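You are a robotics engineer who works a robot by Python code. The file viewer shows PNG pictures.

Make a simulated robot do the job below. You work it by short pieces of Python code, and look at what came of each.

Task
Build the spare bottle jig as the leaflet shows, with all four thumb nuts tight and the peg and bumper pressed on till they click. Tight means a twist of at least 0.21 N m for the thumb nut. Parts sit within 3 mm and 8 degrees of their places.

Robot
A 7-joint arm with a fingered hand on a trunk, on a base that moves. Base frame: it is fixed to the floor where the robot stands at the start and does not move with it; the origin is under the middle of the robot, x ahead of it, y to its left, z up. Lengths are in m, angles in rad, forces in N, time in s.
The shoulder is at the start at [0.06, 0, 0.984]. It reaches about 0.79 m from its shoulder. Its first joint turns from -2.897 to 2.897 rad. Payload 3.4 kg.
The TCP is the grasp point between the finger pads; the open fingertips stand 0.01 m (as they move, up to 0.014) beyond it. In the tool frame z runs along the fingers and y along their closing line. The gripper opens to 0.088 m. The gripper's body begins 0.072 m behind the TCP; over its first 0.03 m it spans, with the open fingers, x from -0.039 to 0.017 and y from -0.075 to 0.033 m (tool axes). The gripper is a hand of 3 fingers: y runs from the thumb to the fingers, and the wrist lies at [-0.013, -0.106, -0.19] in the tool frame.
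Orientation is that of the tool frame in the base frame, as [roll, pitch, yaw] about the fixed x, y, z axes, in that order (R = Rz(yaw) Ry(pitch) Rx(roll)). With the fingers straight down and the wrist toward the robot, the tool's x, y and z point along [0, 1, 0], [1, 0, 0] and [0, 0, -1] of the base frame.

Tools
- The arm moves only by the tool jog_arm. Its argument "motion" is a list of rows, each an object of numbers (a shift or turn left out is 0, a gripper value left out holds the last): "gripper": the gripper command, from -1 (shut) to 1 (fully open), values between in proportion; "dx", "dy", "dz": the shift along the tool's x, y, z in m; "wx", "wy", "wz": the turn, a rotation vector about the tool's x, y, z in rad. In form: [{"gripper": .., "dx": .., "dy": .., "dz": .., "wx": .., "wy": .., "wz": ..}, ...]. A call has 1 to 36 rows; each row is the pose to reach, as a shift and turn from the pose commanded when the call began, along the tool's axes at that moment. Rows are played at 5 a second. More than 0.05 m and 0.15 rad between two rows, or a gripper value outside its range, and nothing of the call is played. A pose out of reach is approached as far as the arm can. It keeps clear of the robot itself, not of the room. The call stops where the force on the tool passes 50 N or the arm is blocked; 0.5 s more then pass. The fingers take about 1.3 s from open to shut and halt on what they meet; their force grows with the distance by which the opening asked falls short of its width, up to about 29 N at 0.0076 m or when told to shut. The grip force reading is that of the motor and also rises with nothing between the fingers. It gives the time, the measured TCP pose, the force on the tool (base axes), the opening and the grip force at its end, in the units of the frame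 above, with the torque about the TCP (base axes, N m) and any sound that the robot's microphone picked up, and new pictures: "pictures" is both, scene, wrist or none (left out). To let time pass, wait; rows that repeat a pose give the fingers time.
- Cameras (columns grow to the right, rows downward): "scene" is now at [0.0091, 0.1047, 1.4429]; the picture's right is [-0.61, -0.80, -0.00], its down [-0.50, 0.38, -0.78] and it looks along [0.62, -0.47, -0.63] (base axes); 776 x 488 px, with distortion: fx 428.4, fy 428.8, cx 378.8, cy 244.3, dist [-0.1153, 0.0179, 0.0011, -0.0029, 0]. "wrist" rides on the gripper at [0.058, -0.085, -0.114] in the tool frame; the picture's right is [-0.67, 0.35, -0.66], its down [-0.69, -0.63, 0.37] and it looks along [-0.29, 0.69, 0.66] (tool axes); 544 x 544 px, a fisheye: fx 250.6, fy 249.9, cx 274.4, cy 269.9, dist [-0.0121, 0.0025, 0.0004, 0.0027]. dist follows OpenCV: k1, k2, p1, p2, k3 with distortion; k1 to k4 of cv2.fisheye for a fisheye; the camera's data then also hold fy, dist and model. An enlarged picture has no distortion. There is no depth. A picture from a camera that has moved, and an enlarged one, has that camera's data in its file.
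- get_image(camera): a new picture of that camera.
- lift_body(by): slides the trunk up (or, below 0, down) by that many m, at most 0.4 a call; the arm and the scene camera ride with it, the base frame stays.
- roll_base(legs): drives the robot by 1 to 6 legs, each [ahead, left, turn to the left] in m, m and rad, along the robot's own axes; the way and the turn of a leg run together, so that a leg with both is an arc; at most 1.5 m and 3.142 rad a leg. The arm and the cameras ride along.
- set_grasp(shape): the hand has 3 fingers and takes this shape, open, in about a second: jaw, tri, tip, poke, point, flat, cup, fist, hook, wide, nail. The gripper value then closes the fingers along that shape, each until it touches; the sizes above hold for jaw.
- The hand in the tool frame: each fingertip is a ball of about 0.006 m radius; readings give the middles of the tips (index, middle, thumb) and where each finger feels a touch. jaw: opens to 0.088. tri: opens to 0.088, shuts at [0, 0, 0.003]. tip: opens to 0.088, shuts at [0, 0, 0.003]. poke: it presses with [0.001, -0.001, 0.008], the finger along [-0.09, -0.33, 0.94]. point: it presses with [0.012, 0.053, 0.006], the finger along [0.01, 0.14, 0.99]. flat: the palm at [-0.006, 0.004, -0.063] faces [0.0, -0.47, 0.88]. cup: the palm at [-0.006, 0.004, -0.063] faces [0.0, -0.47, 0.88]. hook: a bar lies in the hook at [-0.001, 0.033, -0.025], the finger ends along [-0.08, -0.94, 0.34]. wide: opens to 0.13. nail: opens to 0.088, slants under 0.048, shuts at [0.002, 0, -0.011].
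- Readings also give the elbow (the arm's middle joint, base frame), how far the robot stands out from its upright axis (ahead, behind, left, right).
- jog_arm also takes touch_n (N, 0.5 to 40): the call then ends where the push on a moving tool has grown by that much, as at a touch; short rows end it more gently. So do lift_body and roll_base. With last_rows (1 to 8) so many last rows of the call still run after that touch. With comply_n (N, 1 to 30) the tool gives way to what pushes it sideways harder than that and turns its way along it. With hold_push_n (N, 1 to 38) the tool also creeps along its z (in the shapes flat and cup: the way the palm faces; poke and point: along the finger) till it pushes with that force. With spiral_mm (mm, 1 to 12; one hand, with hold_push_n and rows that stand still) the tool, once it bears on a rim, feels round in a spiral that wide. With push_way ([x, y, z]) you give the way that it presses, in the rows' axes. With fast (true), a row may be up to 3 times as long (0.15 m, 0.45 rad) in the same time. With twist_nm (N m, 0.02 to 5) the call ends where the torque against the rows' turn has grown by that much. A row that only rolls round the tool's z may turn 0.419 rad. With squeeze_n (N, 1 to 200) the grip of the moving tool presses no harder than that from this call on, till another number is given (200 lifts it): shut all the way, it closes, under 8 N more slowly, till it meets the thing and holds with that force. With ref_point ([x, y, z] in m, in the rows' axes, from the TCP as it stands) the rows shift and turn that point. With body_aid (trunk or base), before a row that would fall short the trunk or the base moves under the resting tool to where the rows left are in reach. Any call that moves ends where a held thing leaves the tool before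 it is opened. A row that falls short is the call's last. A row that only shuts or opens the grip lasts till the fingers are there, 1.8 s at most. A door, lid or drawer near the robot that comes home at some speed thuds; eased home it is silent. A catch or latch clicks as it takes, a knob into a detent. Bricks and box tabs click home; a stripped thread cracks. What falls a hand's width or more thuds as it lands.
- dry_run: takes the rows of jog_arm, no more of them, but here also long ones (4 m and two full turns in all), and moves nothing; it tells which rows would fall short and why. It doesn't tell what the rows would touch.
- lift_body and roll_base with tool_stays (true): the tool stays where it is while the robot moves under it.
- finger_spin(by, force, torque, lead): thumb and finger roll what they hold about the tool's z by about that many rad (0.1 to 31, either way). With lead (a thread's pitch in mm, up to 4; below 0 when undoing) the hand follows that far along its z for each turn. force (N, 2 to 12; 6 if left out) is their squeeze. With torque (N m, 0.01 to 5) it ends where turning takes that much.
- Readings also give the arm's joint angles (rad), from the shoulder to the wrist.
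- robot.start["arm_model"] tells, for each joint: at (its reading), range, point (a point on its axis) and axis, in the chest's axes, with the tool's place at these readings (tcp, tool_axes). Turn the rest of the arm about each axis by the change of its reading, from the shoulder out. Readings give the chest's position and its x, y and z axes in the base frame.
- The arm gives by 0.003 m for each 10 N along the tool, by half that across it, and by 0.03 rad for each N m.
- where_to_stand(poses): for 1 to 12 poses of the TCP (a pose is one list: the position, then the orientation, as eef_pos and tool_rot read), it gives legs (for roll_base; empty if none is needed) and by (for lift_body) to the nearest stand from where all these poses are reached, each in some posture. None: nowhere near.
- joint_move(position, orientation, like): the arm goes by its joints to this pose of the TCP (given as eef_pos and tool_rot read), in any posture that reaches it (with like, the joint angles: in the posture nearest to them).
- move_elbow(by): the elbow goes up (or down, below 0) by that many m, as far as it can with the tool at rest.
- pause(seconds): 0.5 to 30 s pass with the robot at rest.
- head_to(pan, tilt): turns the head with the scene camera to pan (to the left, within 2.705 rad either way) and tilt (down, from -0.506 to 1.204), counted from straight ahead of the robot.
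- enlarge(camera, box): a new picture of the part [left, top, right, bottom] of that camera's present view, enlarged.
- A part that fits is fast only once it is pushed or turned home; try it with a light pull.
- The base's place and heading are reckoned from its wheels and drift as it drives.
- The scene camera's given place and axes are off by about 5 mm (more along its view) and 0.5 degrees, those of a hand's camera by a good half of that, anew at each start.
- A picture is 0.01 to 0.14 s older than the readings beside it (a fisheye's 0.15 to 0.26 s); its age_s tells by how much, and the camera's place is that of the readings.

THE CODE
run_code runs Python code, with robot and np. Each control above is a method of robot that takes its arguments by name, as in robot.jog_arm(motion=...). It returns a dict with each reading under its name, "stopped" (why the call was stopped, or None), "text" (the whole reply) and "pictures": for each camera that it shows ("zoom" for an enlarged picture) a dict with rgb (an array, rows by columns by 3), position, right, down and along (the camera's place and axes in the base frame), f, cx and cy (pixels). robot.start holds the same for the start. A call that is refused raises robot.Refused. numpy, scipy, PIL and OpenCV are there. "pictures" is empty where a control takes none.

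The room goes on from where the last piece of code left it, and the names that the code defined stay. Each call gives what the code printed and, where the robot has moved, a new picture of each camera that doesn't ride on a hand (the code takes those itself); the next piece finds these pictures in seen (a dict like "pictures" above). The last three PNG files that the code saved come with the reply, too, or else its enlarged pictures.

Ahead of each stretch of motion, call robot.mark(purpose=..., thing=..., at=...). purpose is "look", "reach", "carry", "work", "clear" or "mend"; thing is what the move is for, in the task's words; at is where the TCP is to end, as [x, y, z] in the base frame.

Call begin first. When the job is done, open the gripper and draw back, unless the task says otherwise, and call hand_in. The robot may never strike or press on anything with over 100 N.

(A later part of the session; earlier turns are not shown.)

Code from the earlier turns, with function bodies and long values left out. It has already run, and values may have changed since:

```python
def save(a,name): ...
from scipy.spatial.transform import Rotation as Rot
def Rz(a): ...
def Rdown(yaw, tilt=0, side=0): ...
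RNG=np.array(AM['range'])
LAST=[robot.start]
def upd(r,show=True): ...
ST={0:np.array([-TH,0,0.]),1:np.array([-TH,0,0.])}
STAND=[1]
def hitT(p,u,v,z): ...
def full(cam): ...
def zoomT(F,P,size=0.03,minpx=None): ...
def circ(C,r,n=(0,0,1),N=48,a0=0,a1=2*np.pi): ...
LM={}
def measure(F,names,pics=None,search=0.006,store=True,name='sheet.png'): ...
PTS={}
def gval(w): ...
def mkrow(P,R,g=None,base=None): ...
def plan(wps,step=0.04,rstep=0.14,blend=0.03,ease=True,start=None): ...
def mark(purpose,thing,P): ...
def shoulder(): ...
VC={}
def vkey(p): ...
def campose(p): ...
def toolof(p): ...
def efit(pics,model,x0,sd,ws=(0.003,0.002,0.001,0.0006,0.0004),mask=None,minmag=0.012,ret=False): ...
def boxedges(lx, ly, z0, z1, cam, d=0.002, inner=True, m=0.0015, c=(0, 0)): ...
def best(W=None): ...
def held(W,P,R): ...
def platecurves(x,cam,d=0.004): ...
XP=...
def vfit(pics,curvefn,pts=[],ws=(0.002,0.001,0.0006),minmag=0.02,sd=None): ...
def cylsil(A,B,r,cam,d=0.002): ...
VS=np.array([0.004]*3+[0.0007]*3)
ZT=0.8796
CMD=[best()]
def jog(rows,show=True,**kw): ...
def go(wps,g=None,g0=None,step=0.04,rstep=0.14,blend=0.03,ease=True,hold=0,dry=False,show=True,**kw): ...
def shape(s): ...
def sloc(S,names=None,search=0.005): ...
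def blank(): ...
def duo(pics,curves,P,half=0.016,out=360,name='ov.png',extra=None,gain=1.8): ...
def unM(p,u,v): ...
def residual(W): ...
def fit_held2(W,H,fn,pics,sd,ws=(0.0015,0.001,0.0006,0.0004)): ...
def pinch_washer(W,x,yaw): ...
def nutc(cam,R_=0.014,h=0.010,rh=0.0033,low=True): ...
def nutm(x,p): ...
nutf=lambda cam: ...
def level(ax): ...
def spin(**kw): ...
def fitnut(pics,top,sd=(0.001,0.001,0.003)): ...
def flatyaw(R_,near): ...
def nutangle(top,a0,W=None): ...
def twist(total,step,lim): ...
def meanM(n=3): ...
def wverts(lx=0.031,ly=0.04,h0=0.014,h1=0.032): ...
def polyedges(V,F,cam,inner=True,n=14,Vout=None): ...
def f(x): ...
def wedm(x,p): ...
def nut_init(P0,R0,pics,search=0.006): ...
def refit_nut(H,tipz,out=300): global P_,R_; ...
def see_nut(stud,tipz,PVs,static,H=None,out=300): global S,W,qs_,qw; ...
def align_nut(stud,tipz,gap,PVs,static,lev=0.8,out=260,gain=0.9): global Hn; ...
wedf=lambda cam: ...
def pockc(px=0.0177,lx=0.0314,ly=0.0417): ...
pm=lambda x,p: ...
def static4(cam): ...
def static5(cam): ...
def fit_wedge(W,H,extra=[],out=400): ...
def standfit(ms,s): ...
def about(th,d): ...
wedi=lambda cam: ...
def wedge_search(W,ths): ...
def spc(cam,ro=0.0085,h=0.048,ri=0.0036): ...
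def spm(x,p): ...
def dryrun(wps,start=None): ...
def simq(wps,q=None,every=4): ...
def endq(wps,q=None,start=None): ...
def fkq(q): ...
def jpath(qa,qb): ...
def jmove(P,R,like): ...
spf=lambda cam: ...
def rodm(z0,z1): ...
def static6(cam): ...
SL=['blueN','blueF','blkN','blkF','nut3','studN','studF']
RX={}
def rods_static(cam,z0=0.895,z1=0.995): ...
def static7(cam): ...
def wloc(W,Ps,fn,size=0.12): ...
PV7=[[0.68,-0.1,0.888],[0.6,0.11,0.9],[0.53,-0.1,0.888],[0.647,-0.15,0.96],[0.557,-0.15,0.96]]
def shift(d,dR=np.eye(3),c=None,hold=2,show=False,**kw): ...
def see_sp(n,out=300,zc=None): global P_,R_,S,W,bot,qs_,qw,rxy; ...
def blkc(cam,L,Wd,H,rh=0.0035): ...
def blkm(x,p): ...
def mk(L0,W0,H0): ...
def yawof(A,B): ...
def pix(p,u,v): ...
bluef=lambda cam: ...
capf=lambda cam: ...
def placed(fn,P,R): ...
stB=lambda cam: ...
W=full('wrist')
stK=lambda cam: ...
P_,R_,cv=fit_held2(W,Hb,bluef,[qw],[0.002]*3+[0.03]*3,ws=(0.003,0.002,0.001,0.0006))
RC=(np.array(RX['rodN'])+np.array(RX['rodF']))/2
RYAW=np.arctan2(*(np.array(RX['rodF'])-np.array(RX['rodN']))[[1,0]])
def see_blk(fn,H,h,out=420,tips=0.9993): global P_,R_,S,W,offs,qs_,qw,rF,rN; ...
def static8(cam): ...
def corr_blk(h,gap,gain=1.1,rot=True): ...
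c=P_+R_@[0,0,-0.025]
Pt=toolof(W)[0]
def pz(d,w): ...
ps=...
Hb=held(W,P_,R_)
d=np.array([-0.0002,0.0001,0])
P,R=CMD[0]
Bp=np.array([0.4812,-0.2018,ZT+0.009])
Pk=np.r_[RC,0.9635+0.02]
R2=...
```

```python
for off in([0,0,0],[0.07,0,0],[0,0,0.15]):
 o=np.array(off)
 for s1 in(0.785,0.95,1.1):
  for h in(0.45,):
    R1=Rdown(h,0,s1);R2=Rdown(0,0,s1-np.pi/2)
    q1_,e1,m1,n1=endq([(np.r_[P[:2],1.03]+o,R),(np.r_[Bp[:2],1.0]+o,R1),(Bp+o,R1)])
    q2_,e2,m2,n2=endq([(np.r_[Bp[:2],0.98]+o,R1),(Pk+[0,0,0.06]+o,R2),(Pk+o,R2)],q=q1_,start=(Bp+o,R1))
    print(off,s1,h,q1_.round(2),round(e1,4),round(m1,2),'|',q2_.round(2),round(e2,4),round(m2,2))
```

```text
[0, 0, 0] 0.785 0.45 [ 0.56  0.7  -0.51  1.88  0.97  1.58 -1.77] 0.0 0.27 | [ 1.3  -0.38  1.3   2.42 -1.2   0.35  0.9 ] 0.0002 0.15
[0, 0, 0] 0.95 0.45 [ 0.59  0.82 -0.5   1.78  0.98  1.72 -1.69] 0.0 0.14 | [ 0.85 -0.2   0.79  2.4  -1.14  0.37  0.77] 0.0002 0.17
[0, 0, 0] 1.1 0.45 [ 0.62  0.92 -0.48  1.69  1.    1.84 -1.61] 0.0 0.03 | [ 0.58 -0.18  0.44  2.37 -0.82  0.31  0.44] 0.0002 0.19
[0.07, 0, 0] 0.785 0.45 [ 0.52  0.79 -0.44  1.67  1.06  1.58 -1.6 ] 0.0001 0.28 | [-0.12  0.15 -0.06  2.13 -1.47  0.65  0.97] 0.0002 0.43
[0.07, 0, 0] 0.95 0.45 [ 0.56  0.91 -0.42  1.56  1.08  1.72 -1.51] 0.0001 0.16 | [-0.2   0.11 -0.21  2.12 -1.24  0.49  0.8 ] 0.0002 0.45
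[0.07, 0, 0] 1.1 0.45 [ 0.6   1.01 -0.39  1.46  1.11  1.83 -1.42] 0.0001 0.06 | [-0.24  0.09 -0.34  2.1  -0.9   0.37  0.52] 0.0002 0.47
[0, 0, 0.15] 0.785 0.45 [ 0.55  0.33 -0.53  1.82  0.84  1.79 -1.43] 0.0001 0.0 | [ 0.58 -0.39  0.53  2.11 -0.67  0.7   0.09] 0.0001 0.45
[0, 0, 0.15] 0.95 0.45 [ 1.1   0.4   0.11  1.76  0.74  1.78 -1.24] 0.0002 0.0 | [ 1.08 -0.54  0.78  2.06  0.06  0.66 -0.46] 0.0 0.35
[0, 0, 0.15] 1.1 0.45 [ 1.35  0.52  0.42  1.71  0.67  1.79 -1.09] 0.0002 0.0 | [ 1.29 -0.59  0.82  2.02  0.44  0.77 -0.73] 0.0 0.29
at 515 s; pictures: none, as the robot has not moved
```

```python
print(ST,STAND,{k:v for k,v in LM.items()})
for off in([0.066,0.15,0],[0.066,0.10,0],[0.05,0.2,0]):
  o=np.array(off);s1=0.8;h=0.45
  R1=Rdown(h,0,s1);R2=Rdown(0,0,s1-np.pi/2)
  q1_,e1,m1,n1=endq([(np.r_[P[:2],1.03],R),(np.r_[Bp[:2],1.03]+o,R1),(Bp+o,R1)])
  q2_,e2,m2,n2=endq([(np.r_[Bp[:2],0.98]+o,R1),(Pk+[0,0,0.06]+o,R2),(Pk+o,R2)],q=q1_,start=(Bp+o,R1))
  print(off,q1_.round(2),round(e1,4),round(m1,2),'|',q2_.round(2),round(e2,4),round(m2,2),(fkq(q2_)[2][[3,5]]-o).round(3))
```

```text
{0: array([ 0.2435,  0.0027, -0.0014]), 1: array([0.235, 0.   , 0.   ]), 2: array([0.2349, 0.0005, 0.001 ])} [2] {'wash1': {'P': array([0.9664, 0.4009, 0.8741]), 'r': 0.009, 'sign': 0}, 'wash2': {'P': array([0.9693, 0.156 , 0.8765]), 'r': 0.009, 'sign': 0}, 'nut1': {'P': array([0.9358, 0.3343, 0.8924]), 'r': 0.0032, 'sign': 1}, 'nut2': {'P': array([0.9594, 0.0654, 0.8925]), 'r': 0.0032, 'sign': 1}, 'redL': {'P': array([0.8054, 0.3978, 0.8824]), 'r': 0.0037, 'sign': 0}, 'redR': {'P': array([0.8054, 0.2738, 0.8824]), 'r': 0.0037, 'sign': 0}, 'crL': {'P': array([0.7965, 0.0601, 0.8924]), 'r': 0.0037, 'sign': 1}, 'crR': {'P': array([ 0.8465, -0.0533,  0.8924]), 'r': 0.0037, 'sign': 1}, 'blueF':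 {'P': array([0.7482, 0.2058, 0.9041]), 'r': 0.0037, 'sign': 1}, 'blueN': {'P': array([0.6591, 0.2165, 0.9041]), 'r': 0.0037, 'sign': 1}, 'blkN': {'P': array([0.6143, 0.2756, 0.8981]), 'r': 0.0037, 'sign': 1}, 'blkF': {'P': array([0.7039, 0.269 , 0.8981]), 'r': 0.0037, 'sign': 1}, 'nut3': {'P': array([0.5467, 0.321 , 0.8925]), 'r': 0.0032, 'sign': 1}, 'spL': {'P': array([0.5118, 0.2498, 0.9273]), 'r': 0.0035, 'sign': 1}, 'nut4': {'P': array([0.4822, 0.0607, 0.8925]), 'r': 0.0032, 'sign': 1}, 'wash3': {'P': array([ 0.5189, -0.2487,  0.869 ]), 'r': 0.009, 'sign': 0}, 'bear': {'P': array([ 0.4812, -0.2018,  0.8904]), 'r': 0.004, 'sign': 1}, 'spR': {'P': array([ 0.4834, -0.154 ,  0.9273]), 'r': 0.0035, 'sign': 1}, 'studN': {'P': array([0.54  , 0.0204, 0.9225]), 'r': 0.002, 'sign': -1}, 'studF': {'P': array([0.6639, 0.0203, 0.9225]), 'r': 0.002, 'sign': -1}, 'rodN': {'P': array([ 0.5568, -0.1498,  0.9991]), 'r': 0.002, 'sign': -1}, 'rodF': {'P': array([ 0.6467, -0.1501,  0.9991]), 'r': 0.002, 'sign': -1}, 'studNb': {'P': array([0.5398, 0.0207, 0.8899]), 'r': 0.002, 'sign': -1}, 'studFb': {'P': array([0.6634, 0.0207, 0.8899]), 'r': 0.002, 'sign': -1}}
[0.066, 0.15, 0] [ 0.25  0.51 -0.35  2.15  1.21  1.28 -1.62] 0.0 0.41 | [-0.11  0.29  0.41  1.97 -1.32  1.05  1.04] 0.0001 0.37 [[ 0.274 -0.172  1.293]
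 [ 0.496 -0.026  1.129]]
[0.066, 0.1, 0] [ 0.34  0.6  -0.39  2.02  1.14  1.39 -1.62] 0.0 0.4 | [-0.05  0.22  0.32  2.06 -1.35  0.91  1.02] 0.0002 0.42 [[ 0.257 -0.132  1.301]
 [ 0.496 -0.026  1.129]]
[0.05, 0.2, 0] [ 0.17  0.42 -0.3   2.31  1.29  1.18 -1.65] 0.0 0.24 | [-0.03  0.39  0.67  1.91 -1.34  1.24  1.1 ] 0.0001 0.26 [[ 0.308 -0.222  1.284]
 [ 0.496 -0.026  1.129]]
at 515 s; pictures: none, as the robot has not moved
```

```python
P,R=CMD[0];o=np.array([0.066,0.15,0]);R1=Rdown(0.45,0,0.8)
mark('clear','blue block',np.r_[P[:2],1.03])
r=jog([dict(gripper=gval(0.042))])
mark('reach','bearing',Bp)
r=go([(np.r_[P[:2],1.035],R),(np.r_[Bp[:2],1.035]+o,R1)],blend=0.02)
shape('tip')
r=upd(robot.roll_base(legs=[[-0.066,-0.15,0]]));print(r['text'][-420:])
STAND[0]=3;ST[3]=ST[2].copy()
S=full('scene');ms=measure(S,['blkN','blkF','nut3','studN','studF','rodF','rodN'],search=0.008)
print({n:(round(o_['res'],2),round(o_['r']*1000,1),round(o_['score'],2)) for n,o_ in ms.items()})
```

```text
t517 P [ 0.5963 -0.1471  0.956 ] yaw 1.558 lean [0.1   0.008] err [-0.3  0.4 -0.2] F [-0.1  0.7  0.4] M [-0.03  0.01  0.03] w 0.0416 gf 0.1 q [0.27, 0.4, -0.32, 1.76, 0.73, 1.4, -2.44]
    mean force: [0.19, -0.32, -0.02] | roll: [1.745, -1.92]
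t520 P [ 0.5452 -0.0518  1.0344] yaw 0.456 lean [-0.314  0.646] err [-1.3 -0.3 -0.5] F [-0.8  0.1 -0.3] M [-0.02  0.01 -0.01] w 0.0416 gf 0.1 q [0.23, 0.11, -0.37, 2.09, 1.0, 1.43, -1.18]
    roll: [2.793, -1.92]
stopped: None | time_s=522.1 eef_pos=[0.4205, -0.3121, 1.0335] tool_rot=[3.134, -0.801, 1.8] force=[-0.1, -0.2, 0.2] torque=[0.02, 0.0, 0.0] grip_width=0.0821 gripper_force=0.1
 [-0.0002, -0.0506, 0.0014]]
joint angles: [0.227, 0.11, -0.37, 2.087, 0.998, 1.428, -1.183]
elbow: [0.1674, -0.2726, 1.3082]
trunk travel left (down, up): [-0.527, 0.063]
robot x, y, heading: [0.0593, -0.222, -0.229]
stands out: [0.431, 0.263, 0.274, 0.278]
chest position: [0.0618, -0.2217, 1.0536]
chest axes: [[0.9735, -0.2285, 0.0001], [0.2285, 0.9735, -0.0009], [0.0001, 0.0009, 1.0]]
head pan, tilt: [-0.3, 0.798]
{'blkN': (np.float64(0.21), np.float64(3.6), np.float64(0.47)), 'blkF': (np.float64(0.04), np.float64(3.5), np.float64(0.45)), 'nut3': (np.float64(0.23), np.float64(3.3), np.float64(0.43)), 'studN': (np.float64(0.04), np.float64(2.1), np.float64(0.54)), 'studF': (np.float64(0.02), np.float64(2.0), np.float64(0.47)), 'rodF': (np.float64(0.49), np.float64(1.5), np.float64(0.27)), 'rodN': (np.float64(0.2), np.float64(2.0), np.float64(0.38))}
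at 522 s; pictures: scene, sheet.png
```

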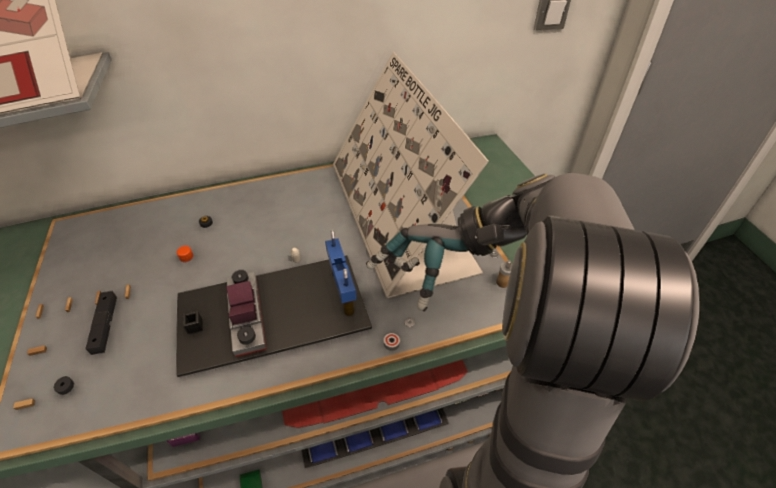

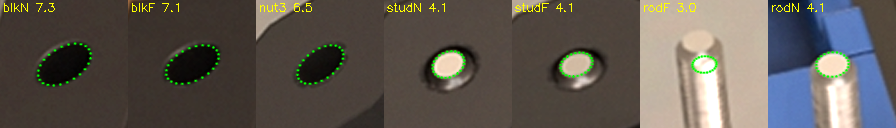

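```python
ms.pop('rodF');standfit(ms,3);CMD[0]=best();print(CMD[0][0],shoulder())
SL[:]=['blkN','blkF','nut3','studN','studF','rodN']
BLP=np.r_[RC,0.9634];BLR=Rz(RYAW)
def static9(cam): return platecurves(XP,cam)+sum([cylsil(np.r_[RX[n],0.966],np.r_[RX[n],0.982],0.003,cam,0.001)+cylsil(np.r_[RX[n],0.892],np.r_[RX[n],0.925],0.0088,cam,0.001) for n in('rodN','rodF')],[])
W=full('wrist');wloc(W,PV7,static9)
qw=zoomT(W,PTS['bear'],0.05);qs_=zoomT(S,PTS['bear'],0.05)
def bearc(cam,ro=0.013,h=0.011,ri=0.0048):
    # part frame: z = axis, origin in the middle
    s=1 if cam[2]>0 else -1;az=np.arctan2(cam[1],cam[0])
    out=cylsil([0,0,-h/2+0.001],[0,0,h/2-0.001],ro,cam,0.001)
    if abs(cam[2])>h/2: out+=[circ([0,0,s*h/2],ro,N=48),circ([0,0,s*h/2],ri,N=24),circ([0,0,-s*h/2],ro,N=20,a0=az-1.3,a1=az+1.4)]
    return out
def bm(x,p):
    C=np.array([x[0],x[1],ZT+x[3]/2+x[5]]);return [c+C for c in bearc(campose(p)[1]-C,x[2],x[3],x[4])[2:]]
xbr=efit([qw,qs_],bm,[0.4812,-0.2018,0.013,0.0115,0.0048,0],[0.002,0.002,0.001,0.002,0.0005,0.0005],ws=(0.002,0.001,0.0006,0.0004));print(xbr,residual(W))
duo([qw,qs_],lambda p:bm(xbr,p),PTS['bear'],0.025,out=400)
```

```text
[ 0.2363 -0.0003  0.001  -0.0002 -0.0007  0.0006  0.     -0.0003 -0.0002] [-0.    0.01 -0.09  0.03 -0.1  -0.05 -0.05 -0.05 -0.03 -0.12  0.35  0.06]
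[ 0.4823 -0.2042  1.0339] [ 0.1725 -0.1998  1.0539]
  efit n 457 inl 289 sd [0.48 0.37 0.44 0.14 0.22 0.18]
  view corr [ 2.9 -0.5 -0.3  1.2 -0.  -0.7] was [0. 0. 0. 0. 0. 0.]
  efit n 175 inl 148 sd [0.1  0.05 0.05 0.25 0.08 0.25]
[ 0.4806 -0.202   0.013   0.0116  0.0049 -0.0002] [-0.0001 -0.0007  0.0015]
at 522 s; pictures: ov.png
```

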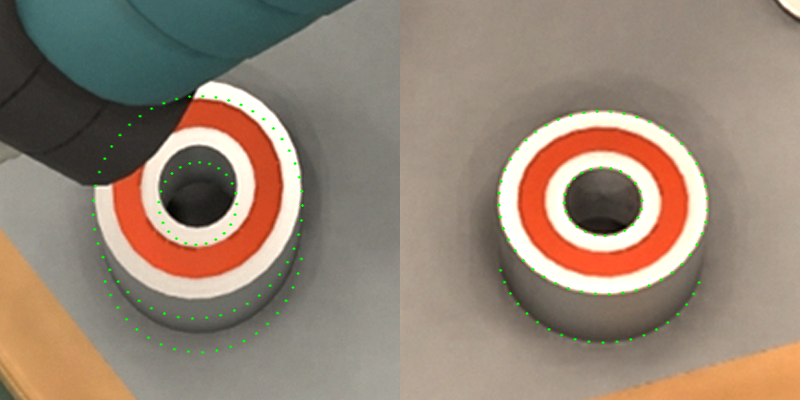

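```python
Cbr=np.array([xbr[0],xbr[1],ZT+0.006]);Pg=Cbr+[0,0,0.0008]-R1@[0.0003,-0.0008,0.003]
r=go([(Pg+[0,0,0.022],R1)],g=gval(0.040),hold=3)
W=full('wrist');S=full('scene');sloc(S)
bearf=lambda cam:bearc(cam,0.013,0.012,0.0049)
def stBr(cam): return static9(cam)+placed(bearf,Cbr,np.eye(3))(cam)
pv,cs=wloc(W,[Cbr,[0.53,-0.1,0.888],[0.557,-0.15,0.92],[0.6,0.11,0.9]],stBr,size=0.07)
Pt,Rt=toolof(W);print(Pt,Pt-Pg,residual(W),best()[0]-Pt,LAST[0]['fingertips'])
qs_=zoomT(S,Cbr+[0,0,0.01],0.08)
tips=lambda p:[circ(Pt+Rt@np.array(t),0.006,campose(p)[1]-Pt,N=16) for t in LAST[0]['fingertips']]
duo([pv[0],qs_],lambda p:stBr(campose(p)[1]),Cbr+[0,0,0.01],0.04,out=400,extra=tips)
```

```text
t524 P [ 0.4803 -0.2038  0.9121] yaw 0.452 lean [-0.31   0.643] err [-0.9 -0.1  1.9] F [ 0.7  0.1 -0.4] M [-0.03 -0.01 -0.01] w 0.0395 gf 0.0 q [0.27, 0.43, -0.33, 2.16, 1.16, 1.28, -1.55]
    mean force: [0.49, 0.02, -0.28] | roll: [3.316, -2.618]
  view [ 0.  -1.3  0.6 -0.  -0.1 -0.1] res 0.19
   used ['blkN', 'blkF', 'nut3', 'studN', 'studF', 'rodN']
  efit n 301 inl 233 sd [0.51 0.5  0.59 0.12 0.15 0.18]
  view corr [ 1.5  1.6  0.   0.4 -0.1 -0.1] was [0. 0. 0. 0. 0. 0.]
[ 0.4818 -0.2035  0.9134] [-0.0006  0.0002  0.0251] [-0.0004  0.0002  0.0028] [-0.0003 -0.0003 -0.0011] [[-0.0001, 0.0263, 0.0026], [-0.0073, -0.0038, -0.0404], [-0.0009, -0.0267, 0.0029]]
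at 524 s; pictures: scene, ov.png
```

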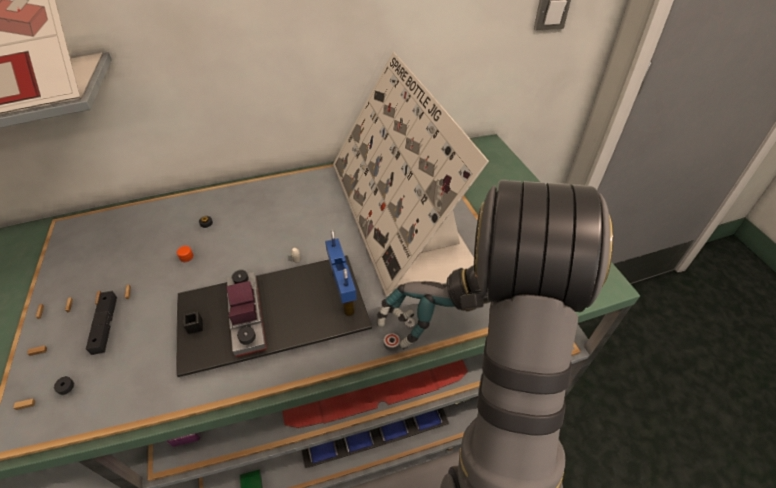

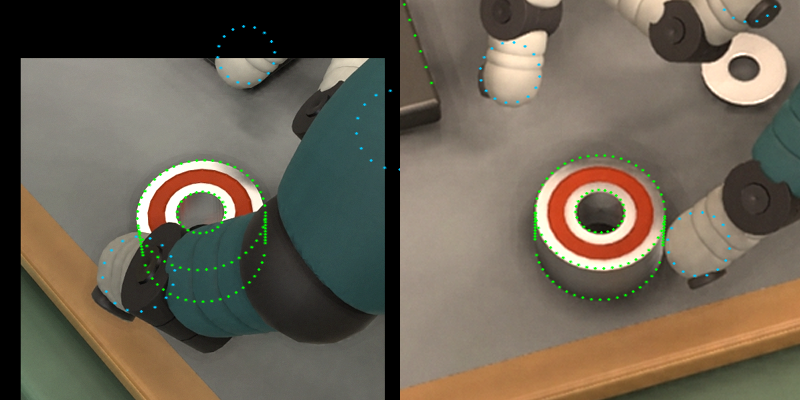

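```python
for u,v in[(460-400,378),(800-400,281),(470-400,399),(800-400,306)]:
    print([hitT(qs_,*pix(qs_,u,v),ZT+h).round(4) for h in(0,0.004)])
for u,v in[(21,185),(215,399)]:
    print([hitT(pv[0],*pix(pv[0],u,v),ZT+h).round(4) for h in(0,0.004,0.008)])
blank()
```

```text
[array([ 0.4598, -0.1663,  0.8796]), array([ 0.4577, -0.1657,  0.8836])]
[array([ 0.4603, -0.238 ,  0.8796]), array([ 0.4581, -0.2369,  0.8836])]
[array([ 0.4549, -0.1669,  0.8796]), array([ 0.4528, -0.1663,  0.8836])]
[array([ 0.455 , -0.236 ,  0.8796]), array([ 0.4529, -0.235 ,  0.8836])]
[array([ 0.4612, -0.1617,  0.8796]), array([ 0.4601, -0.1647,  0.8836]), array([ 0.459 , -0.1677,  0.8876])]
[array([ 0.4606, -0.2275,  0.8796]), array([ 0.4595, -0.2288,  0.8836]), array([ 0.4585, -0.2302,  0.8876])]
at 524 s; pictures: n.png
```

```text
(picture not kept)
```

```python
def handpts(w=0.04,shp='tip'):
    pts=[]
    for x in np.linspace(-0.039,0.017,4):
        for y in np.linspace(-0.06,0.033,6):
            for z in(-0.072,-0.102): pts.append([x,y,z,0.0,0])
    for t in np.linspace(0,1,5): pts.append([-0.012,-0.045-0.061*t,-0.12-0.07*t,0.042+0.008*t,1])
    pts.append([0.058,-0.085,-0.114,0.022,2]);pts.append([0.04,-0.08,-0.12,0.02,2])
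    h=w/2+0.006
    for t in np.linspace(0,1,4):
        pts.append([0.002,h+0.014*t,0.003-0.035*t,0.0065+0.003*t,3]);pts.append([0.005,(h+0.014)*(1-t)+0.024*t,-0.032-0.04*t,0.0105,3])
        pts.append([0,-h-0.014*t,0.003-0.035*t,0.0065+0.004*t,4]);pts.append([-0.005,(-h-0.014)*(1-t)-0.04*t,-0.032-0.045*t,0.013,4])
        if shp=='tip': pts.append([-0.011,-0.003+0.027*t,-0.042+0.006*t,0.008,5]);pts.append([-0.012,0.024,-0.036-0.035*t,0.011,5])
    return np.array(pts)
def dbox(X,lo,hi): return np.linalg.norm(np.maximum(np.maximum(np.array(lo)-X,X-np.array(hi)),0),axis=1)
def dleaf(X):
    u=np.array([-0.149,0.258]);L=np.linalg.norm(u);u=u/L;d=X[:,1:]-[-0.221,0.885];t=d@u;n=d@[u[1],-u[0]]
    return dbox(np.c_[X[:,0],t,n],[0.571,0,-0.004],[0.987,L,0])
OBS={'leaf':dleaf,'blue':lambda X:dbox(X,[0.542,-0.162,0.938],[0.662,-0.138,0.9635]),
 'rodN':lambda X:dbox(X,[0.554,-0.1525,0.888],[0.56,-0.1465,0.9993]),'rodF':lambda X:dbox(X,[0.644,-0.1525,0.888],[0.65,-0.1465,0.9993]),
 'spN':lambda X:dbox(X,[0.548,-0.1585,0.888],[0.566,-0.1405,0.938]),'plate':lambda X:dbox(X,[0.518,-0.179,0.87],[0.686,0.14,0.8884]),
 'crad':lambda X:dbox(X,[0.52,0.0,0.888],[0.684,0.041,0.936]),'mat':lambda X:X[:,2]-ZT}
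NM=['body','wrist','cam','index','thumb','middle']
def clear(P,R,w=0.04,shp='tip',obs=None,lim=0.03):
    H=handpts(w,shp);X=H[:,:3]@R.T+P;out={}
    for n,f in OBS.items():
        if obs and n not in obs: continue
        d=f(X)-H[:,3];i=d.argmin()
        if d[i]<lim: out[n]=(round(float(d[i])*1000),NM[int(H[i,4])])
    return out
for h in(0.85,0.95,1.05):
    for s1 in(0.45,0.55,0.65):
        print(h,s1,clear(Pg,Rdown(h,0,s1),0.033))
for s2 in(-0.9,-1.0,-1.1): print(s2,clear(np.r_[RC+[0,0.003],0.972],Rdown(0,0,s2),0.034))
```

```text
0.85 0.45 {'leaf': (26, 'body'), 'blue': (29, 'index'), 'plate': (12, 'index'), 'mat': (-1, 'thumb')}
0.85 0.55 {'leaf': (17, 'body'), 'blue': (29, 'index'), 'plate': (11, 'index'), 'mat': (0, 'thumb')}
0.85 0.65 {'leaf': (10, 'body'), 'blue': (30, 'index'), 'plate': (11, 'index'), 'mat': (0, 'thumb')}
0.95 0.45 {'leaf': (22, 'wrist'), 'blue': (27, 'index'), 'plate': (13, 'index'), 'mat': (-1, 'thumb')}
0.95 0.55 {'leaf': (13, 'wrist'), 'blue': (27, 'index'), 'plate': (12, 'index'), 'mat': (0, 'thumb')}
0.95 0.65 {'leaf': (7, 'wrist'), 'blue': (27, 'index'), 'spN': (30, 'index'), 'plate': (11, 'index'), 'mat': (0, 'thumb')}
1.05 0.45 {'leaf': (12, 'wrist'), 'blue': (27, 'index'), 'plate': (15, 'index'), 'mat': (-1, 'thumb')}
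1.05 0.55 {'leaf': (3, 'wrist'), 'blue': (26, 'index'), 'plate': (13, 'index'), 'mat': (0, 'thumb')}
1.05 0.65 {'leaf': (-4, 'wrist'), 'blue': (25, 'index'), 'spN': (30, 'index'), 'plate': (12, 'index'), 'mat': (0, 'thumb')}
-0.9 {'blue': (-1, 'index'), 'rodN': (8, 'thumb'), 'rodF': (9, 'index'), 'spN': (28, 'thumb')}
-1.0 {'blue': (-1, 'index'), 'rodN': (8, 'thumb'), 'rodF': (9, 'index'), 'spN': (28, 'thumb')}
-1.1 {'blue': (-1, 'index'), 'rodN': (8, 'thumb'), 'rodF': (9, 'index'), 'spN': (29, 'thumb'), 'crad': (19, 'cam')}
at 524 s; pictures: none, as the robot has not moved
```

```python
R1=Rdown(0.9,0,0.52);Pg=Cbr+[0,0,0.0008]-R1@[-0.0002,-0.0004,0.003]
r=go([(Pg+[0,0,0.012],R1)],g=gval(0.034),hold=3,rstep=0.1)
W=full('wrist');S=full('scene');sloc(S)
pv,cs=wloc(W,[Cbr,[0.53,-0.1,0.888],[0.557,-0.15,0.92],[0.6,0.11,0.9]],stBr,size=0.07)
Pt,Rt=toolof(W);print(Pt,Pt-Pg,residual(W),best()[0]-Pt,LAST[0]['fingertips'])
qs_=zoomT(S,Cbr+[0,0,0.01],0.08)
duo([pv[0],qs_],lambda p:stBr(campose(p)[1]),Cbr+[0,0,0.01],0.04,out=400,extra=tips)
```

```text
t526 P [ 0.4819 -0.2027  0.9024] yaw 0.904 lean [-0.387  0.304] err [ 0.1 -0.3  0.6] F [ 0.6  0.1 -0.3] M [-0.01  0.02  0.01] w 0.0343 gf 0.0 q [0.18, 0.43, -0.28, 2.04, 0.92, 1.25, -1.74]
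    mean force: [-0.4, -0.07, 0.08] | roll: [4.189, -2.269]
  view [ 0.1 -1.3  0.5 -0.1 -0.1 -0.1] res 0.19
   used ['blkN', 'blkF', 'nut3', 'studN', 'studF', 'rodN']
  efit n 243 inl 161 sd [0.45 0.62 0.68 0.14 0.15 0.19]
  view corr [ 0.7  3.8  2.6  0.3 -0.3  0.1] was [0. 0. 0. 0. 0. 0.]
[ 0.4813 -0.2021  0.9023] [-0.0006  0.0004  0.0132] [-0.0006  0.0005  0.001 ] [ 0.0007 -0.0007 -0.0005] [[-0.0004, 0.0232, 0.0026], [-0.0073, -0.0038, -0.0404], [0.0005, -0.0245, 0.0017]]
at 526 s; pictures: scene, ov.png
```

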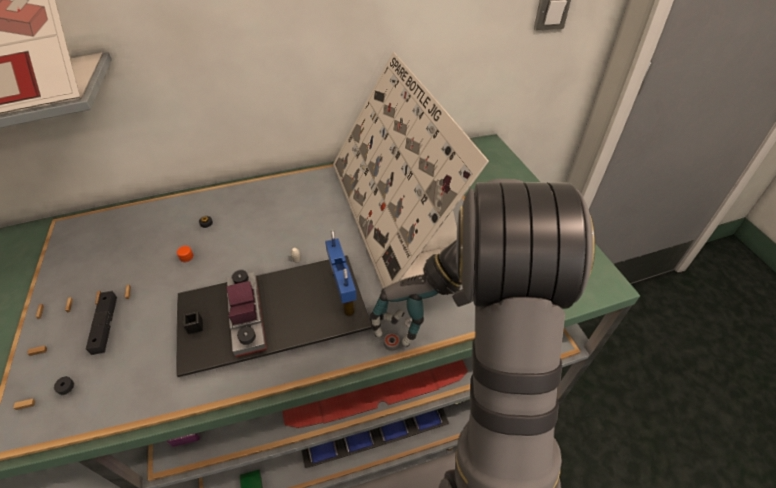

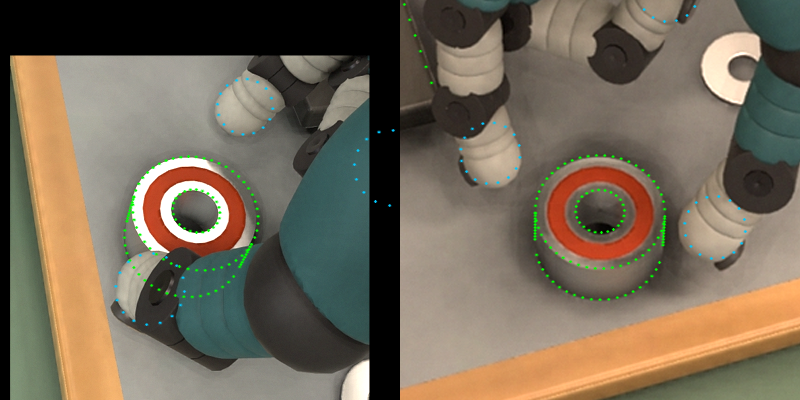

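```python
P,R=CMD[0];d=Pg-Pt+0.4*residual(W)*[1,1,0]+R1@[0,0.0006,0]
r=go([(P+d*[1,1,0.3],R),(P+d+[0,0,-0.0003],R)],step=0.003,blend=0.001,ease=False,hold=1,touch_n=3)
W=full('wrist');S=full('scene');sloc(S)
pv,cs=wloc(W,[Cbr,[0.53,-0.1,0.888],[0.557,-0.15,0.92],[0.6,0.11,0.9]],stBr,size=0.07)
Pt,Rt=toolof(W);print(Pt-Pg,residual(W),Rt.T@(Cbr-Pt))
qs_=zoomT(S,Cbr+[0,0,0.01],0.08)
duo([pv[0],qs_],lambda p:stBr(campose(p)[1]),Cbr+[0,0,0.005],0.035,out=350,extra=tips)
```

```text
t528 STOP: stopped in row 6: the force on the tool changed by as much as was asked; the commanded pos P [ 0.4823 -0.2017  0.888 ] yaw 0.904 lean [-0.387  0.304] err [0. 0. 0.] F [0.9 0.3 1.4] M [0.01 0.02 0.  ] w 0.035 gf 0.0 q [0.19, 0.46, -0.27, 2.04, 0.93, 1.23, -1.77]
    touch: [-, -, [-0.0053, -0.0266, 0.0088]] | roll: [4.189, -2.443]
  view [ 0.1 -1.2  0.5 -0.1 -0.1 -0. ] res 0.23
   used ['blkN', 'blkF', 'nut3', 'studN', 'studF', 'rodN']
  efit n 269 inl 229 sd [0.44 0.59 0.61 0.12 0.13 0.18]
  view corr [ 1.1  1.5  0.4  0.2 -0.3 -0. ] was [0. 0. 0. 0. 0. 0.]
[-0.      0.0012  0.001 ] [-0.0005  0.0007  0.0017] [-0.0017 -0.0013  0.0042]
at 528 s; pictures: scene, ov.png
```

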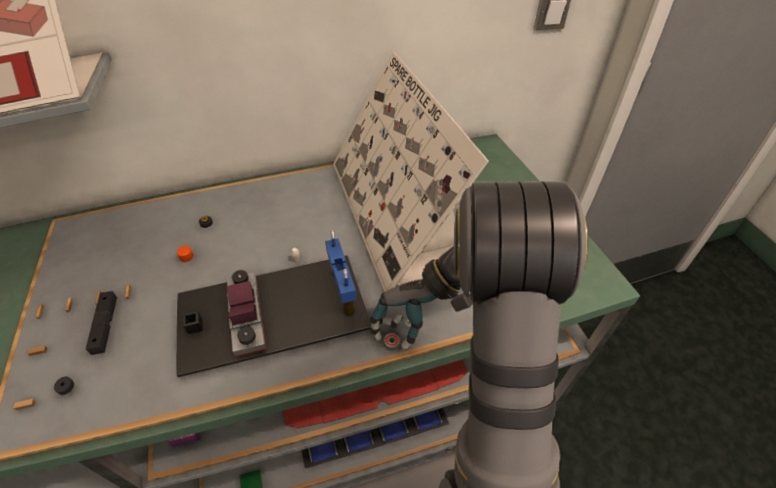

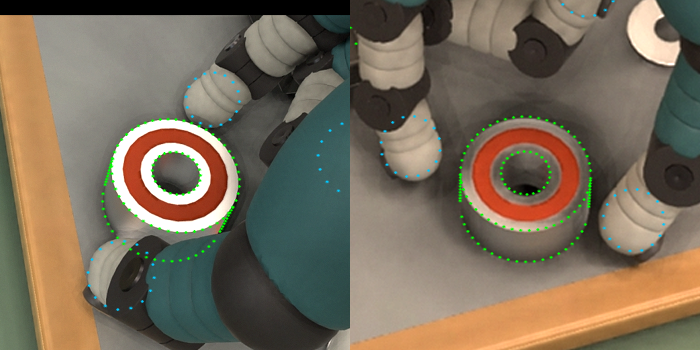

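```python
P,R=CMD[0];d=np.array([0,0,0.0005])+R@[-0.0006,0,0]*[1,1,0]
r=jog([mkrow(P+d,R,base=CMD[0]),mkrow(P+d,R,g=-1,base=CMD[0]),mkrow(P+d,R,base=CMD[0]),mkrow(P+d,R,base=CMD[0])],squeeze_n=14)
W=full('wrist');S=full('scene');sloc(S)
pv,cs=wloc(W,[[0.53,-0.1,0.888],[0.557,-0.15,0.92],[0.6,0.11,0.9]],static9,size=0.1)
qw=zoomT(W,Cbr,0.05);qs_=zoomT(S,Cbr,0.05)
Hr=held(W,Cbr,np.eye(3))
P_,R_,cv=fit_held2(W,Hr,bearf,[qw,qs_],[0.002]*3+[0.05,0.05,1e-4],ws=(0.002,0.001,0.0006,0.0004))
duo([qw,qs_],cv,Cbr+[0,0,0.005],0.03,out=350)
```

```text
t530 P [ 0.4828 -0.2013  0.8888] yaw 0.904 lean [-0.387  0.304] err [0.3 0.8 0. ] F [-0.8 -0.1  0.1] M [-0.    0.02 -0.03] w 0.0235 gf 6.4 q [0.19, 0.47, -0.27, 2.04, 0.93, 1.23, -1.77]
    mean force: [-0.19, -0.15, 0.15] | touch: [[-0.0003, 0.0112, 0.0033], -, [0.0003, -0.0144, 0.0029]] | roll: [4.189, -2.443]
  view [-0.1 -1.2  0.5 -0.1 -0.1 -0. ] res 0.21
   used ['blkN', 'blkF', 'nut3', 'studN', 'studF', 'rodN']
  efit n 268 inl 194 sd [0.48 0.52 0.57 0.15 0.18 0.17]
  view corr [ 1.9  1.   2.6  0.1  0.1 -0.4] was [0. 0. 0. 0. 0. 0.]
  efit n 215 inl 196 sd [ 0.08  0.07  0.13 10.86 10.68  0.1 ]
part [ 0.4813 -0.2016  0.885 ] axis [-0.0034  0.0075  1.    ] in tool [-0.0019 -0.0006  0.0045]
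at 530 s; pictures: scene, ov.png
```

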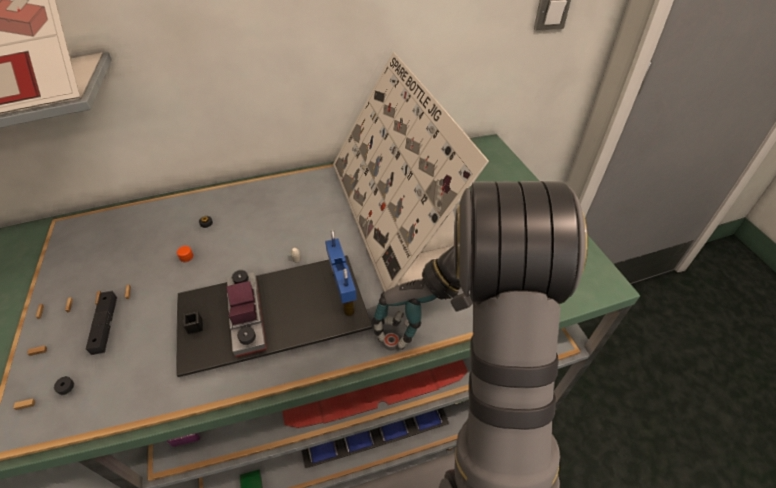

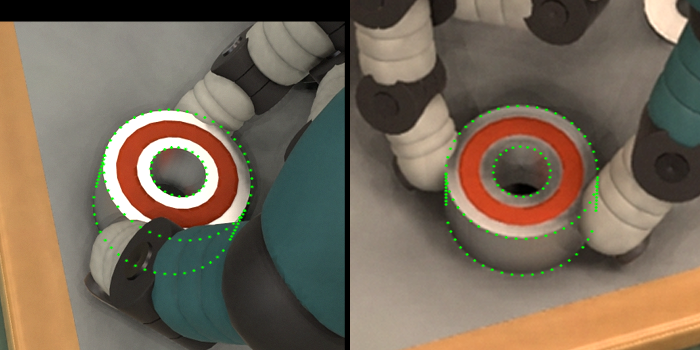

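```python
Hr=held(W,P_,np.eye(3))
def pathclear(wps,w=0.04,shp='tip',lim=0.015,extra=None,**kw):
    poses=plan(wps,0.015,0.06,kw.get('blend',0.03),False,start=CMD[0]);worst={}
    for i,(P,R) in enumerate(poses):
        for n,(d,part) in clear(P,R,w,shp,lim=lim).items():
            if n not in worst or d<worst[n][0]: worst[n]=(d,part,i,len(poses))
    return worst
P,R=CMD[0]
R2=Rdown(0,0,0.52-np.pi/2);ax=R2@Hr[1][:,2];R2=Rot.from_rotvec(np.cross(ax,[0,1,0])).as_matrix()@R2
Ph=np.r_[RC,0.9634+0.013+0.005]-R2@Hr[0]
wps=[(P+[0,0,0.04],R),(np.array([0.485,-0.19,1.0]),Rdown(0.55,0,0.3)),(np.array([0.545,-0.155,1.05]),Rdown(0.15,0,-0.45)),(Ph+[0,0,0.055],R2),(Ph,R2)]
print(pathclear(wps,0.026,lim=0.03));q=simq(wps);dryrun(wps)
```

```text
{'leaf': (20, 'wrist', 0, 38), 'blue': (9, 'index', 37, 38), 'plate': (23, 'index', 0, 38), 'mat': (15, 'thumb', 0, 38), 'rodN': (13, 'thumb', 36, 38), 'rodF': (13, 'index', 36, 38)}
  [ 0.483 -0.202  0.919] [ 0.18  0.38 -0.28  2.04  0.89  1.27 -1.7 ] 0.0
  [ 0.485 -0.191  0.992] [ 0.09 -0.09 -0.3   2.26  0.83  1.   -1.34] 0.0001
  [ 0.51  -0.175  1.021] [ 0.1  -0.31  0.    2.31  0.44  0.63 -0.77] 0.0001
  [ 0.538 -0.159  1.044] [ 0.44 -0.34  0.63  2.23 -0.22  0.56  0.06] 0.0001
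  [ 0.573 -0.15   1.044] [ 1.27 -0.16  1.7   2.05 -0.95  0.86  0.71] 0.0001
  [ 0.602 -0.145  1.012] [ 1.65 -0.67  2.02  1.88 -0.78  0.84  0.68] 0.0
  [ 0.602 -0.145  0.982] [ 1.68 -0.74  2.06  1.9  -0.76  0.78  0.75] 0.0
dry: every row is in reach
at 530 s; pictures: scene
```

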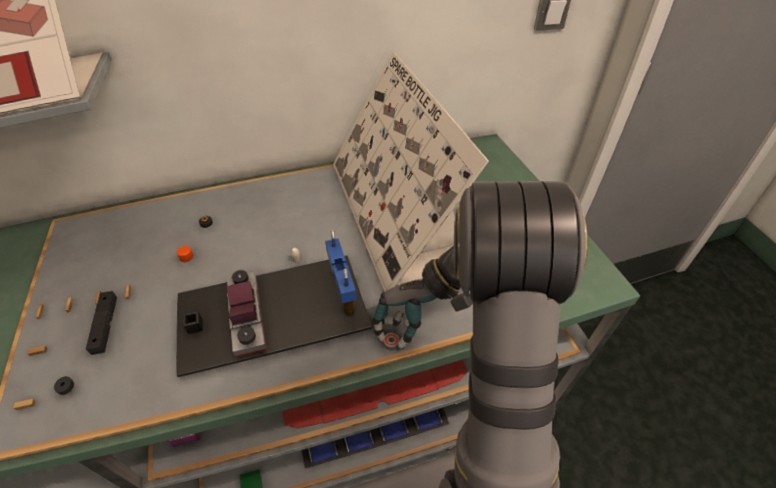

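```python
wps=[(P+[0,0,0.04],R),(np.array([0.50,-0.175,1.02]),Rdown(0.8,0,0.52)),(np.array([0.59,-0.14,1.04]),Rdown(0.65,0,0.2)),(np.array([0.635,-0.13,1.04]),Rdown(0.35,0,-0.5)),(Ph+[0,0,0.055],R2),(Ph,R2)]
print(pathclear(wps,0.026,lim=0.03));q=simq(wps,every=3);dryrun(wps);print(fkq(q)[2][[3,5]]);blank()
```

```text
{'leaf': (20, 'wrist', 0, 43), 'blue': (9, 'index', 42, 43), 'plate': (23, 'index', 0, 43), 'mat': (15, 'thumb', 0, 43), 'rodN': (13, 'thumb', 41, 43), 'rodF': (13, 'index', 41, 43)}
  [ 0.483 -0.202  0.918] [ 0.18  0.38 -0.28  2.04  0.89  1.27 -1.7 ] 0.0
  [ 0.496 -0.181  1.   ] [ 0.11  0.17 -0.29  2.    0.86  1.33 -1.41] 0.0
  [ 0.555 -0.153  1.032] [ 0.    0.11 -0.23  1.9   0.82  1.1  -1.2 ] 0.0
  [ 0.599 -0.138  1.04 ] [-0.12  0.07 -0.18  1.87  0.6   0.79 -0.96] 0.0001
  [ 0.616 -0.134  1.04 ] [-0.25  0.03 -0.13  1.91  0.1   0.55 -0.49] 0.0
  [ 0.633 -0.131  1.04 ] [-0.39  0.07 -0.11  1.92 -0.67  0.53  0.25] 0.0001
  [ 0.622 -0.136  1.039] [-0.52  0.14 -0.09  1.92 -1.08  0.81  0.66] 0.0
  [ 0.608 -0.142  1.037] [-0.62  0.26 -0.08  1.88 -1.24  1.12  0.82] 0.0
  [ 0.602 -0.145  0.982] [-0.65  0.43 -0.09  1.9  -1.33  1.18  1.02] 0.0
dry: every row is in reach

[[ 0.2847 -0.1169  1.2762]
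 [ 0.4962  0.0138  1.0869]]
at 530 s; pictures: scene, n.png
```

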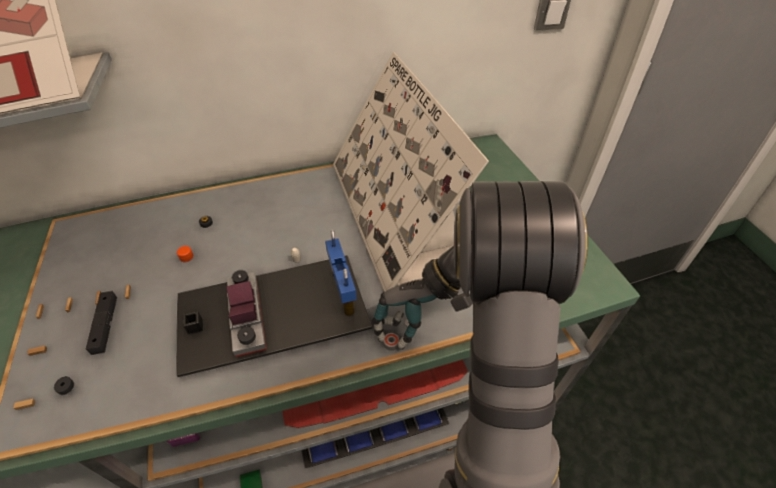

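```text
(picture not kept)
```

```python
wps=[(P+[0,0,0.04],R),(np.array([0.505,-0.175,1.02]),Rdown(0.8,0,0.52)),(np.array([0.61,-0.135,1.04]),Rdown(0.65,0,0.2)),(np.array([0.655,-0.125,1.04]),Rdown(0.35,0,-0.5)),(Ph+[0,0,0.055],R2),(Ph+[0,0,0.002],R2)]
mark('carry','bearing',Ph-[0,0,0.01])
r=go(wps,g=-1,hold=3,squeeze_n=14)
W=full('wrist');S=full('scene');save(W['rgb'],'w.png')
qw=zoomT(W,np.r_[RC,0.97],0.13);duo([qw],lambda p:placed(bluef,BLP,BLR)(campose(p)[1]),np.r_[RC,0.97],0.065,out=700)
```

```text
t534 P [ 0.6008 -0.1443  0.9837] yaw 0.001 lean [ 0.001 -0.868] err [-1.   0.2 -0.5] F [-0.1  0.3  0.2] M [0.01 0.02 0.01] w 0.0199 gf 5.8 q [-0.9, 0.45, -0.37, 1.9, -1.23, 1.09, 0.98]
    mean force: [-0.18, -0.15, -0.54] | touch: [[0.0, 0.0116, 0.003], -, [0.0014, -0.0127, 0.0033]] | roll: [1.92, -2.269]
at 534 s; pictures: scene, w.png, ov.png
```

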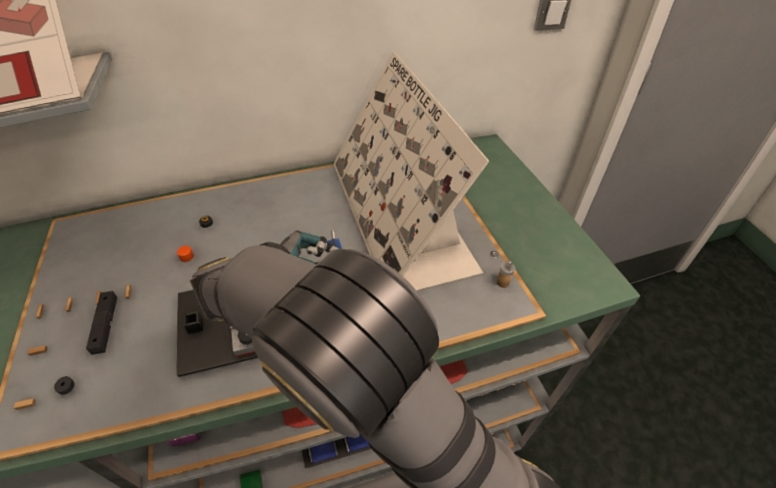

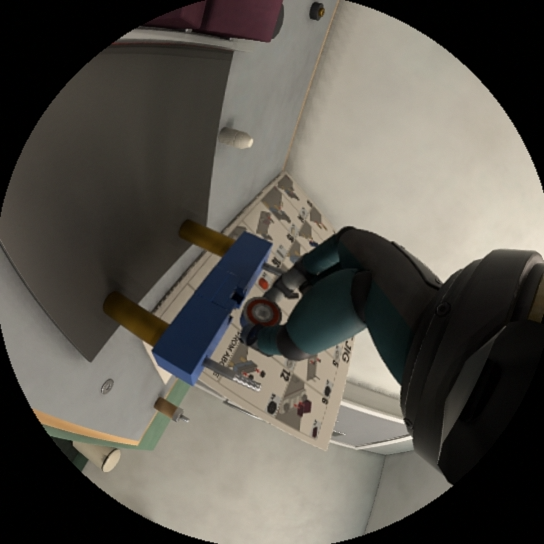

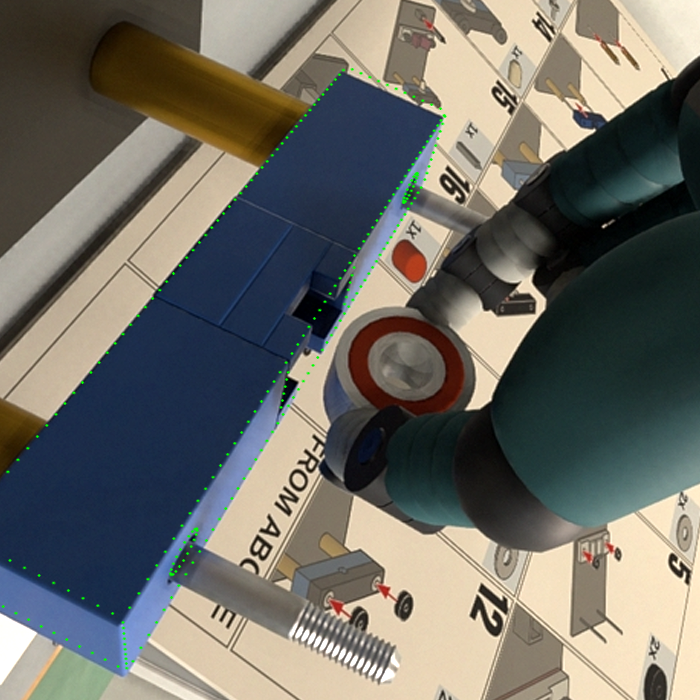

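```python
m=lambda x,p:[c@R_.T+np.r_[x[:2],P_[2]] for c in (circ([0,0,0.006],0.013,N=60),circ([0,0,0.006],x[2],N=60),circ([0,0,0.006],x[3],N=40))]
xr=efit([qs_],m,np.r_[P_[:2],0.0104,0.0068],[0.001]*4,ws=(0.0006,0.0004));print(xr)
def bearf2(cam): return bearc(cam,0.013,0.012,0.0049)+[circ([0,0,0.006*np.sign(cam[2])],xr[2],N=60),circ([0,0,0.006*np.sign(cam[2])],xr[3],N=40)]
BLP=np.array([0.6018,-0.1490,0.9634]);BLR=Rz(RYAW-0.002)
def bluef2(cam):
    cs=boxedges(0.1196,0.0238,-0.025,0,cam,d=0.0015)
    return cs
def see_bear(out=600):
    global W,qw,P_,R_,ob
    W=full('wrist');stb=placed(bluef2,BLP,BLR)
    VC[vkey(W)]=np.zeros(6)
    pv=[zoomT(W,BLP+[s*0.035,0,-0.01],0.07) for s in(-1,1)]
    vfit(pv,stb,ws=(0.003,0.002,0.001,0.0006,0.0004),sd=VS*0.5)
    Pt,Rt=toolof(W);qw=zoomT(W,Pt+Rt@Hr[0]-[0,0,0.004],0.05)
    P_,R_,cv=fit_held2(W,Hr,bearf2,[qw],[0.001]*3+[0.05,1e-4,0.05],ws=(0.002,0.001,0.0006,0.0004))
    ob=P_-BLP;print('off',(ob*1000).round(2),'axis',R_[:,2],'res',residual(W),'best',best()[0]-Pt)
    if out: duo([qw],cv,P_-[0,0,0.004],0.025,out=out,gain=2.2,extra=lambda p:stb(campose(p)[1]))
see_bear()
```

```text
efit n 160 inl 154 sd [0.05 0.05 0.06 0.07]
[ 0.4815 -0.2015  0.0106  0.0071]
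  efit n 334 inl 286 sd [1.26 1.18 1.21 0.22 0.23 0.18]
  view corr [ 1.6  0.8  0.8 -0.1 -0.4  0.9] was [0. 0. 0. 0. 0. 0.]
  efit n 209 inl 204 sd [ 0.31  0.43  0.07 11.11  0.1  10.19]
part [ 0.6011 -0.1497  0.9806] axis [0.0249 0.9993 0.0264] in tool [-0.0013 -0.0008  0.0056]
off [-0.74 -0.73 17.24] axis [0.0249 0.9993 0.0264] res [-0.0005  0.0004 -0.0017] best [-0.0004 -0.0003  0.0013]
at 534 s; pictures: ov.png
```

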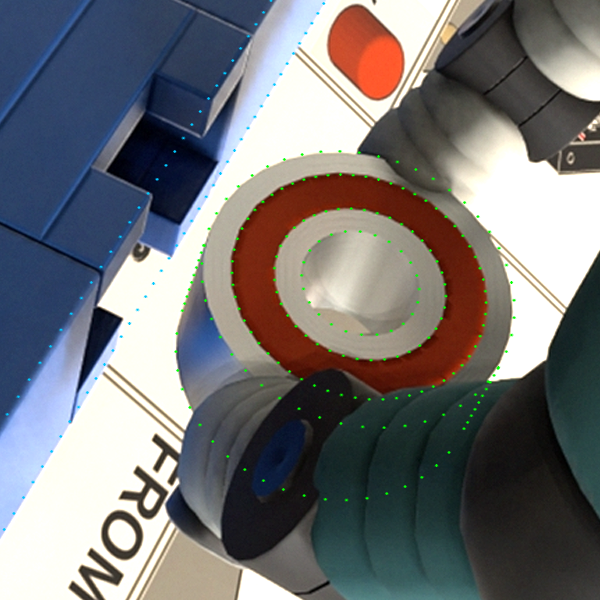

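```python
Hr=held(W,P_,R_)
dR=Rot.from_rotvec(0.7*np.cross(R_[:,2],BLR[:,1])).as_matrix()
r=shift(np.r_[-ob[:2]*1.0,-0.0028],dR,P_,hold=3)
see_bear(400)
```

```text
efit n 338 inl 275 sd [1.26 1.18 1.23 0.22 0.23 0.19]
  view corr [ 0.6 -1.7  1.8 -0.6 -0.3  0.7] was [0. 0. 0. 0. 0. 0.]
  efit n 209 inl 204 sd [ 0.32  0.43  0.07 11.1   0.1  10.2 ]
part [ 0.602  -0.1498  0.9793] axis [0.0172 0.9998 0.0069] in tool [-0.0014 -0.0007  0.0058]
off [ 0.16 -0.77 15.9 ] axis [0.0172 0.9998 0.0069] res [-0.0004 -0.0001 -0.0003] best [0.0003 0.0002 0.0005]
at 535 s; pictures: scene, ov.png
```

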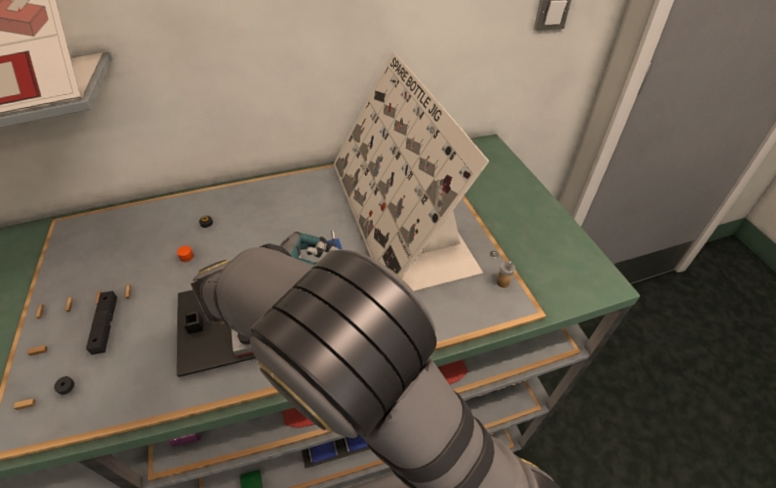

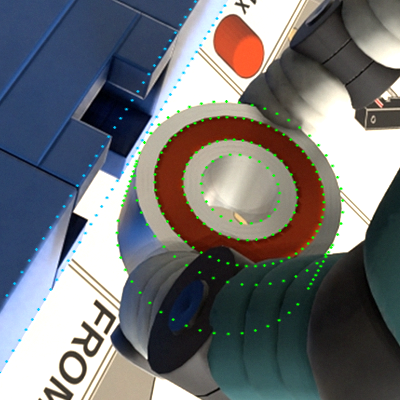

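```python
Hr=held(W,P_,R_)
P,R=CMD[0];d=np.array([0,0.0010,0])
r=go([(P+d+[0,0,-0.001],R),(P+d+[0,0,-0.010],R)],step=0.0015,blend=0.0003,ease=False,touch_n=2.5)
see_bear(500)
```

```text
t537 STOP: stopped in row 6: the force on the tool changed by as much as was asked; the commanded pos P [ 0.6038 -0.1418  0.976 ] yaw 0.019 lean [ 0.015 -0.877] err [0. 0. 0.] F [ 0.6 -0.1  1.2] M [ 0.   -0.01  0.01] w 0.0205 gf 7.8 q [-0.9, 0.48, -0.37, 1.9, -1.25, 1.08, 0.99]
    touch: [[0.0, 0.0113, 0.0032], -, [0.0002, -0.0137, 0.004]] | roll: [1.92, -2.443]
  efit n 340 inl 292 sd [1.28 1.18 1.21 0.21 0.22 0.19]
  view corr [-0.1 -2.1  0.9 -0.6 -0.1  0.7] was [0. 0. 0. 0. 0. 0.]
  efit n 209 inl 199 sd [ 0.32  0.43  0.07 12.07  0.1  11.24]
part [ 0.6034 -0.1498  0.9751] axis [-0.0181  0.9994  0.0311] in tool [-0.0025 -0.0011  0.0054]
off [ 1.55 -0.84 11.68] axis [-0.0181  0.9994  0.0311] res [ 0.     -0.0012 -0.0005] best [-0.      0.0012  0.0005]
at 537 s; pictures: scene, ov.png
```

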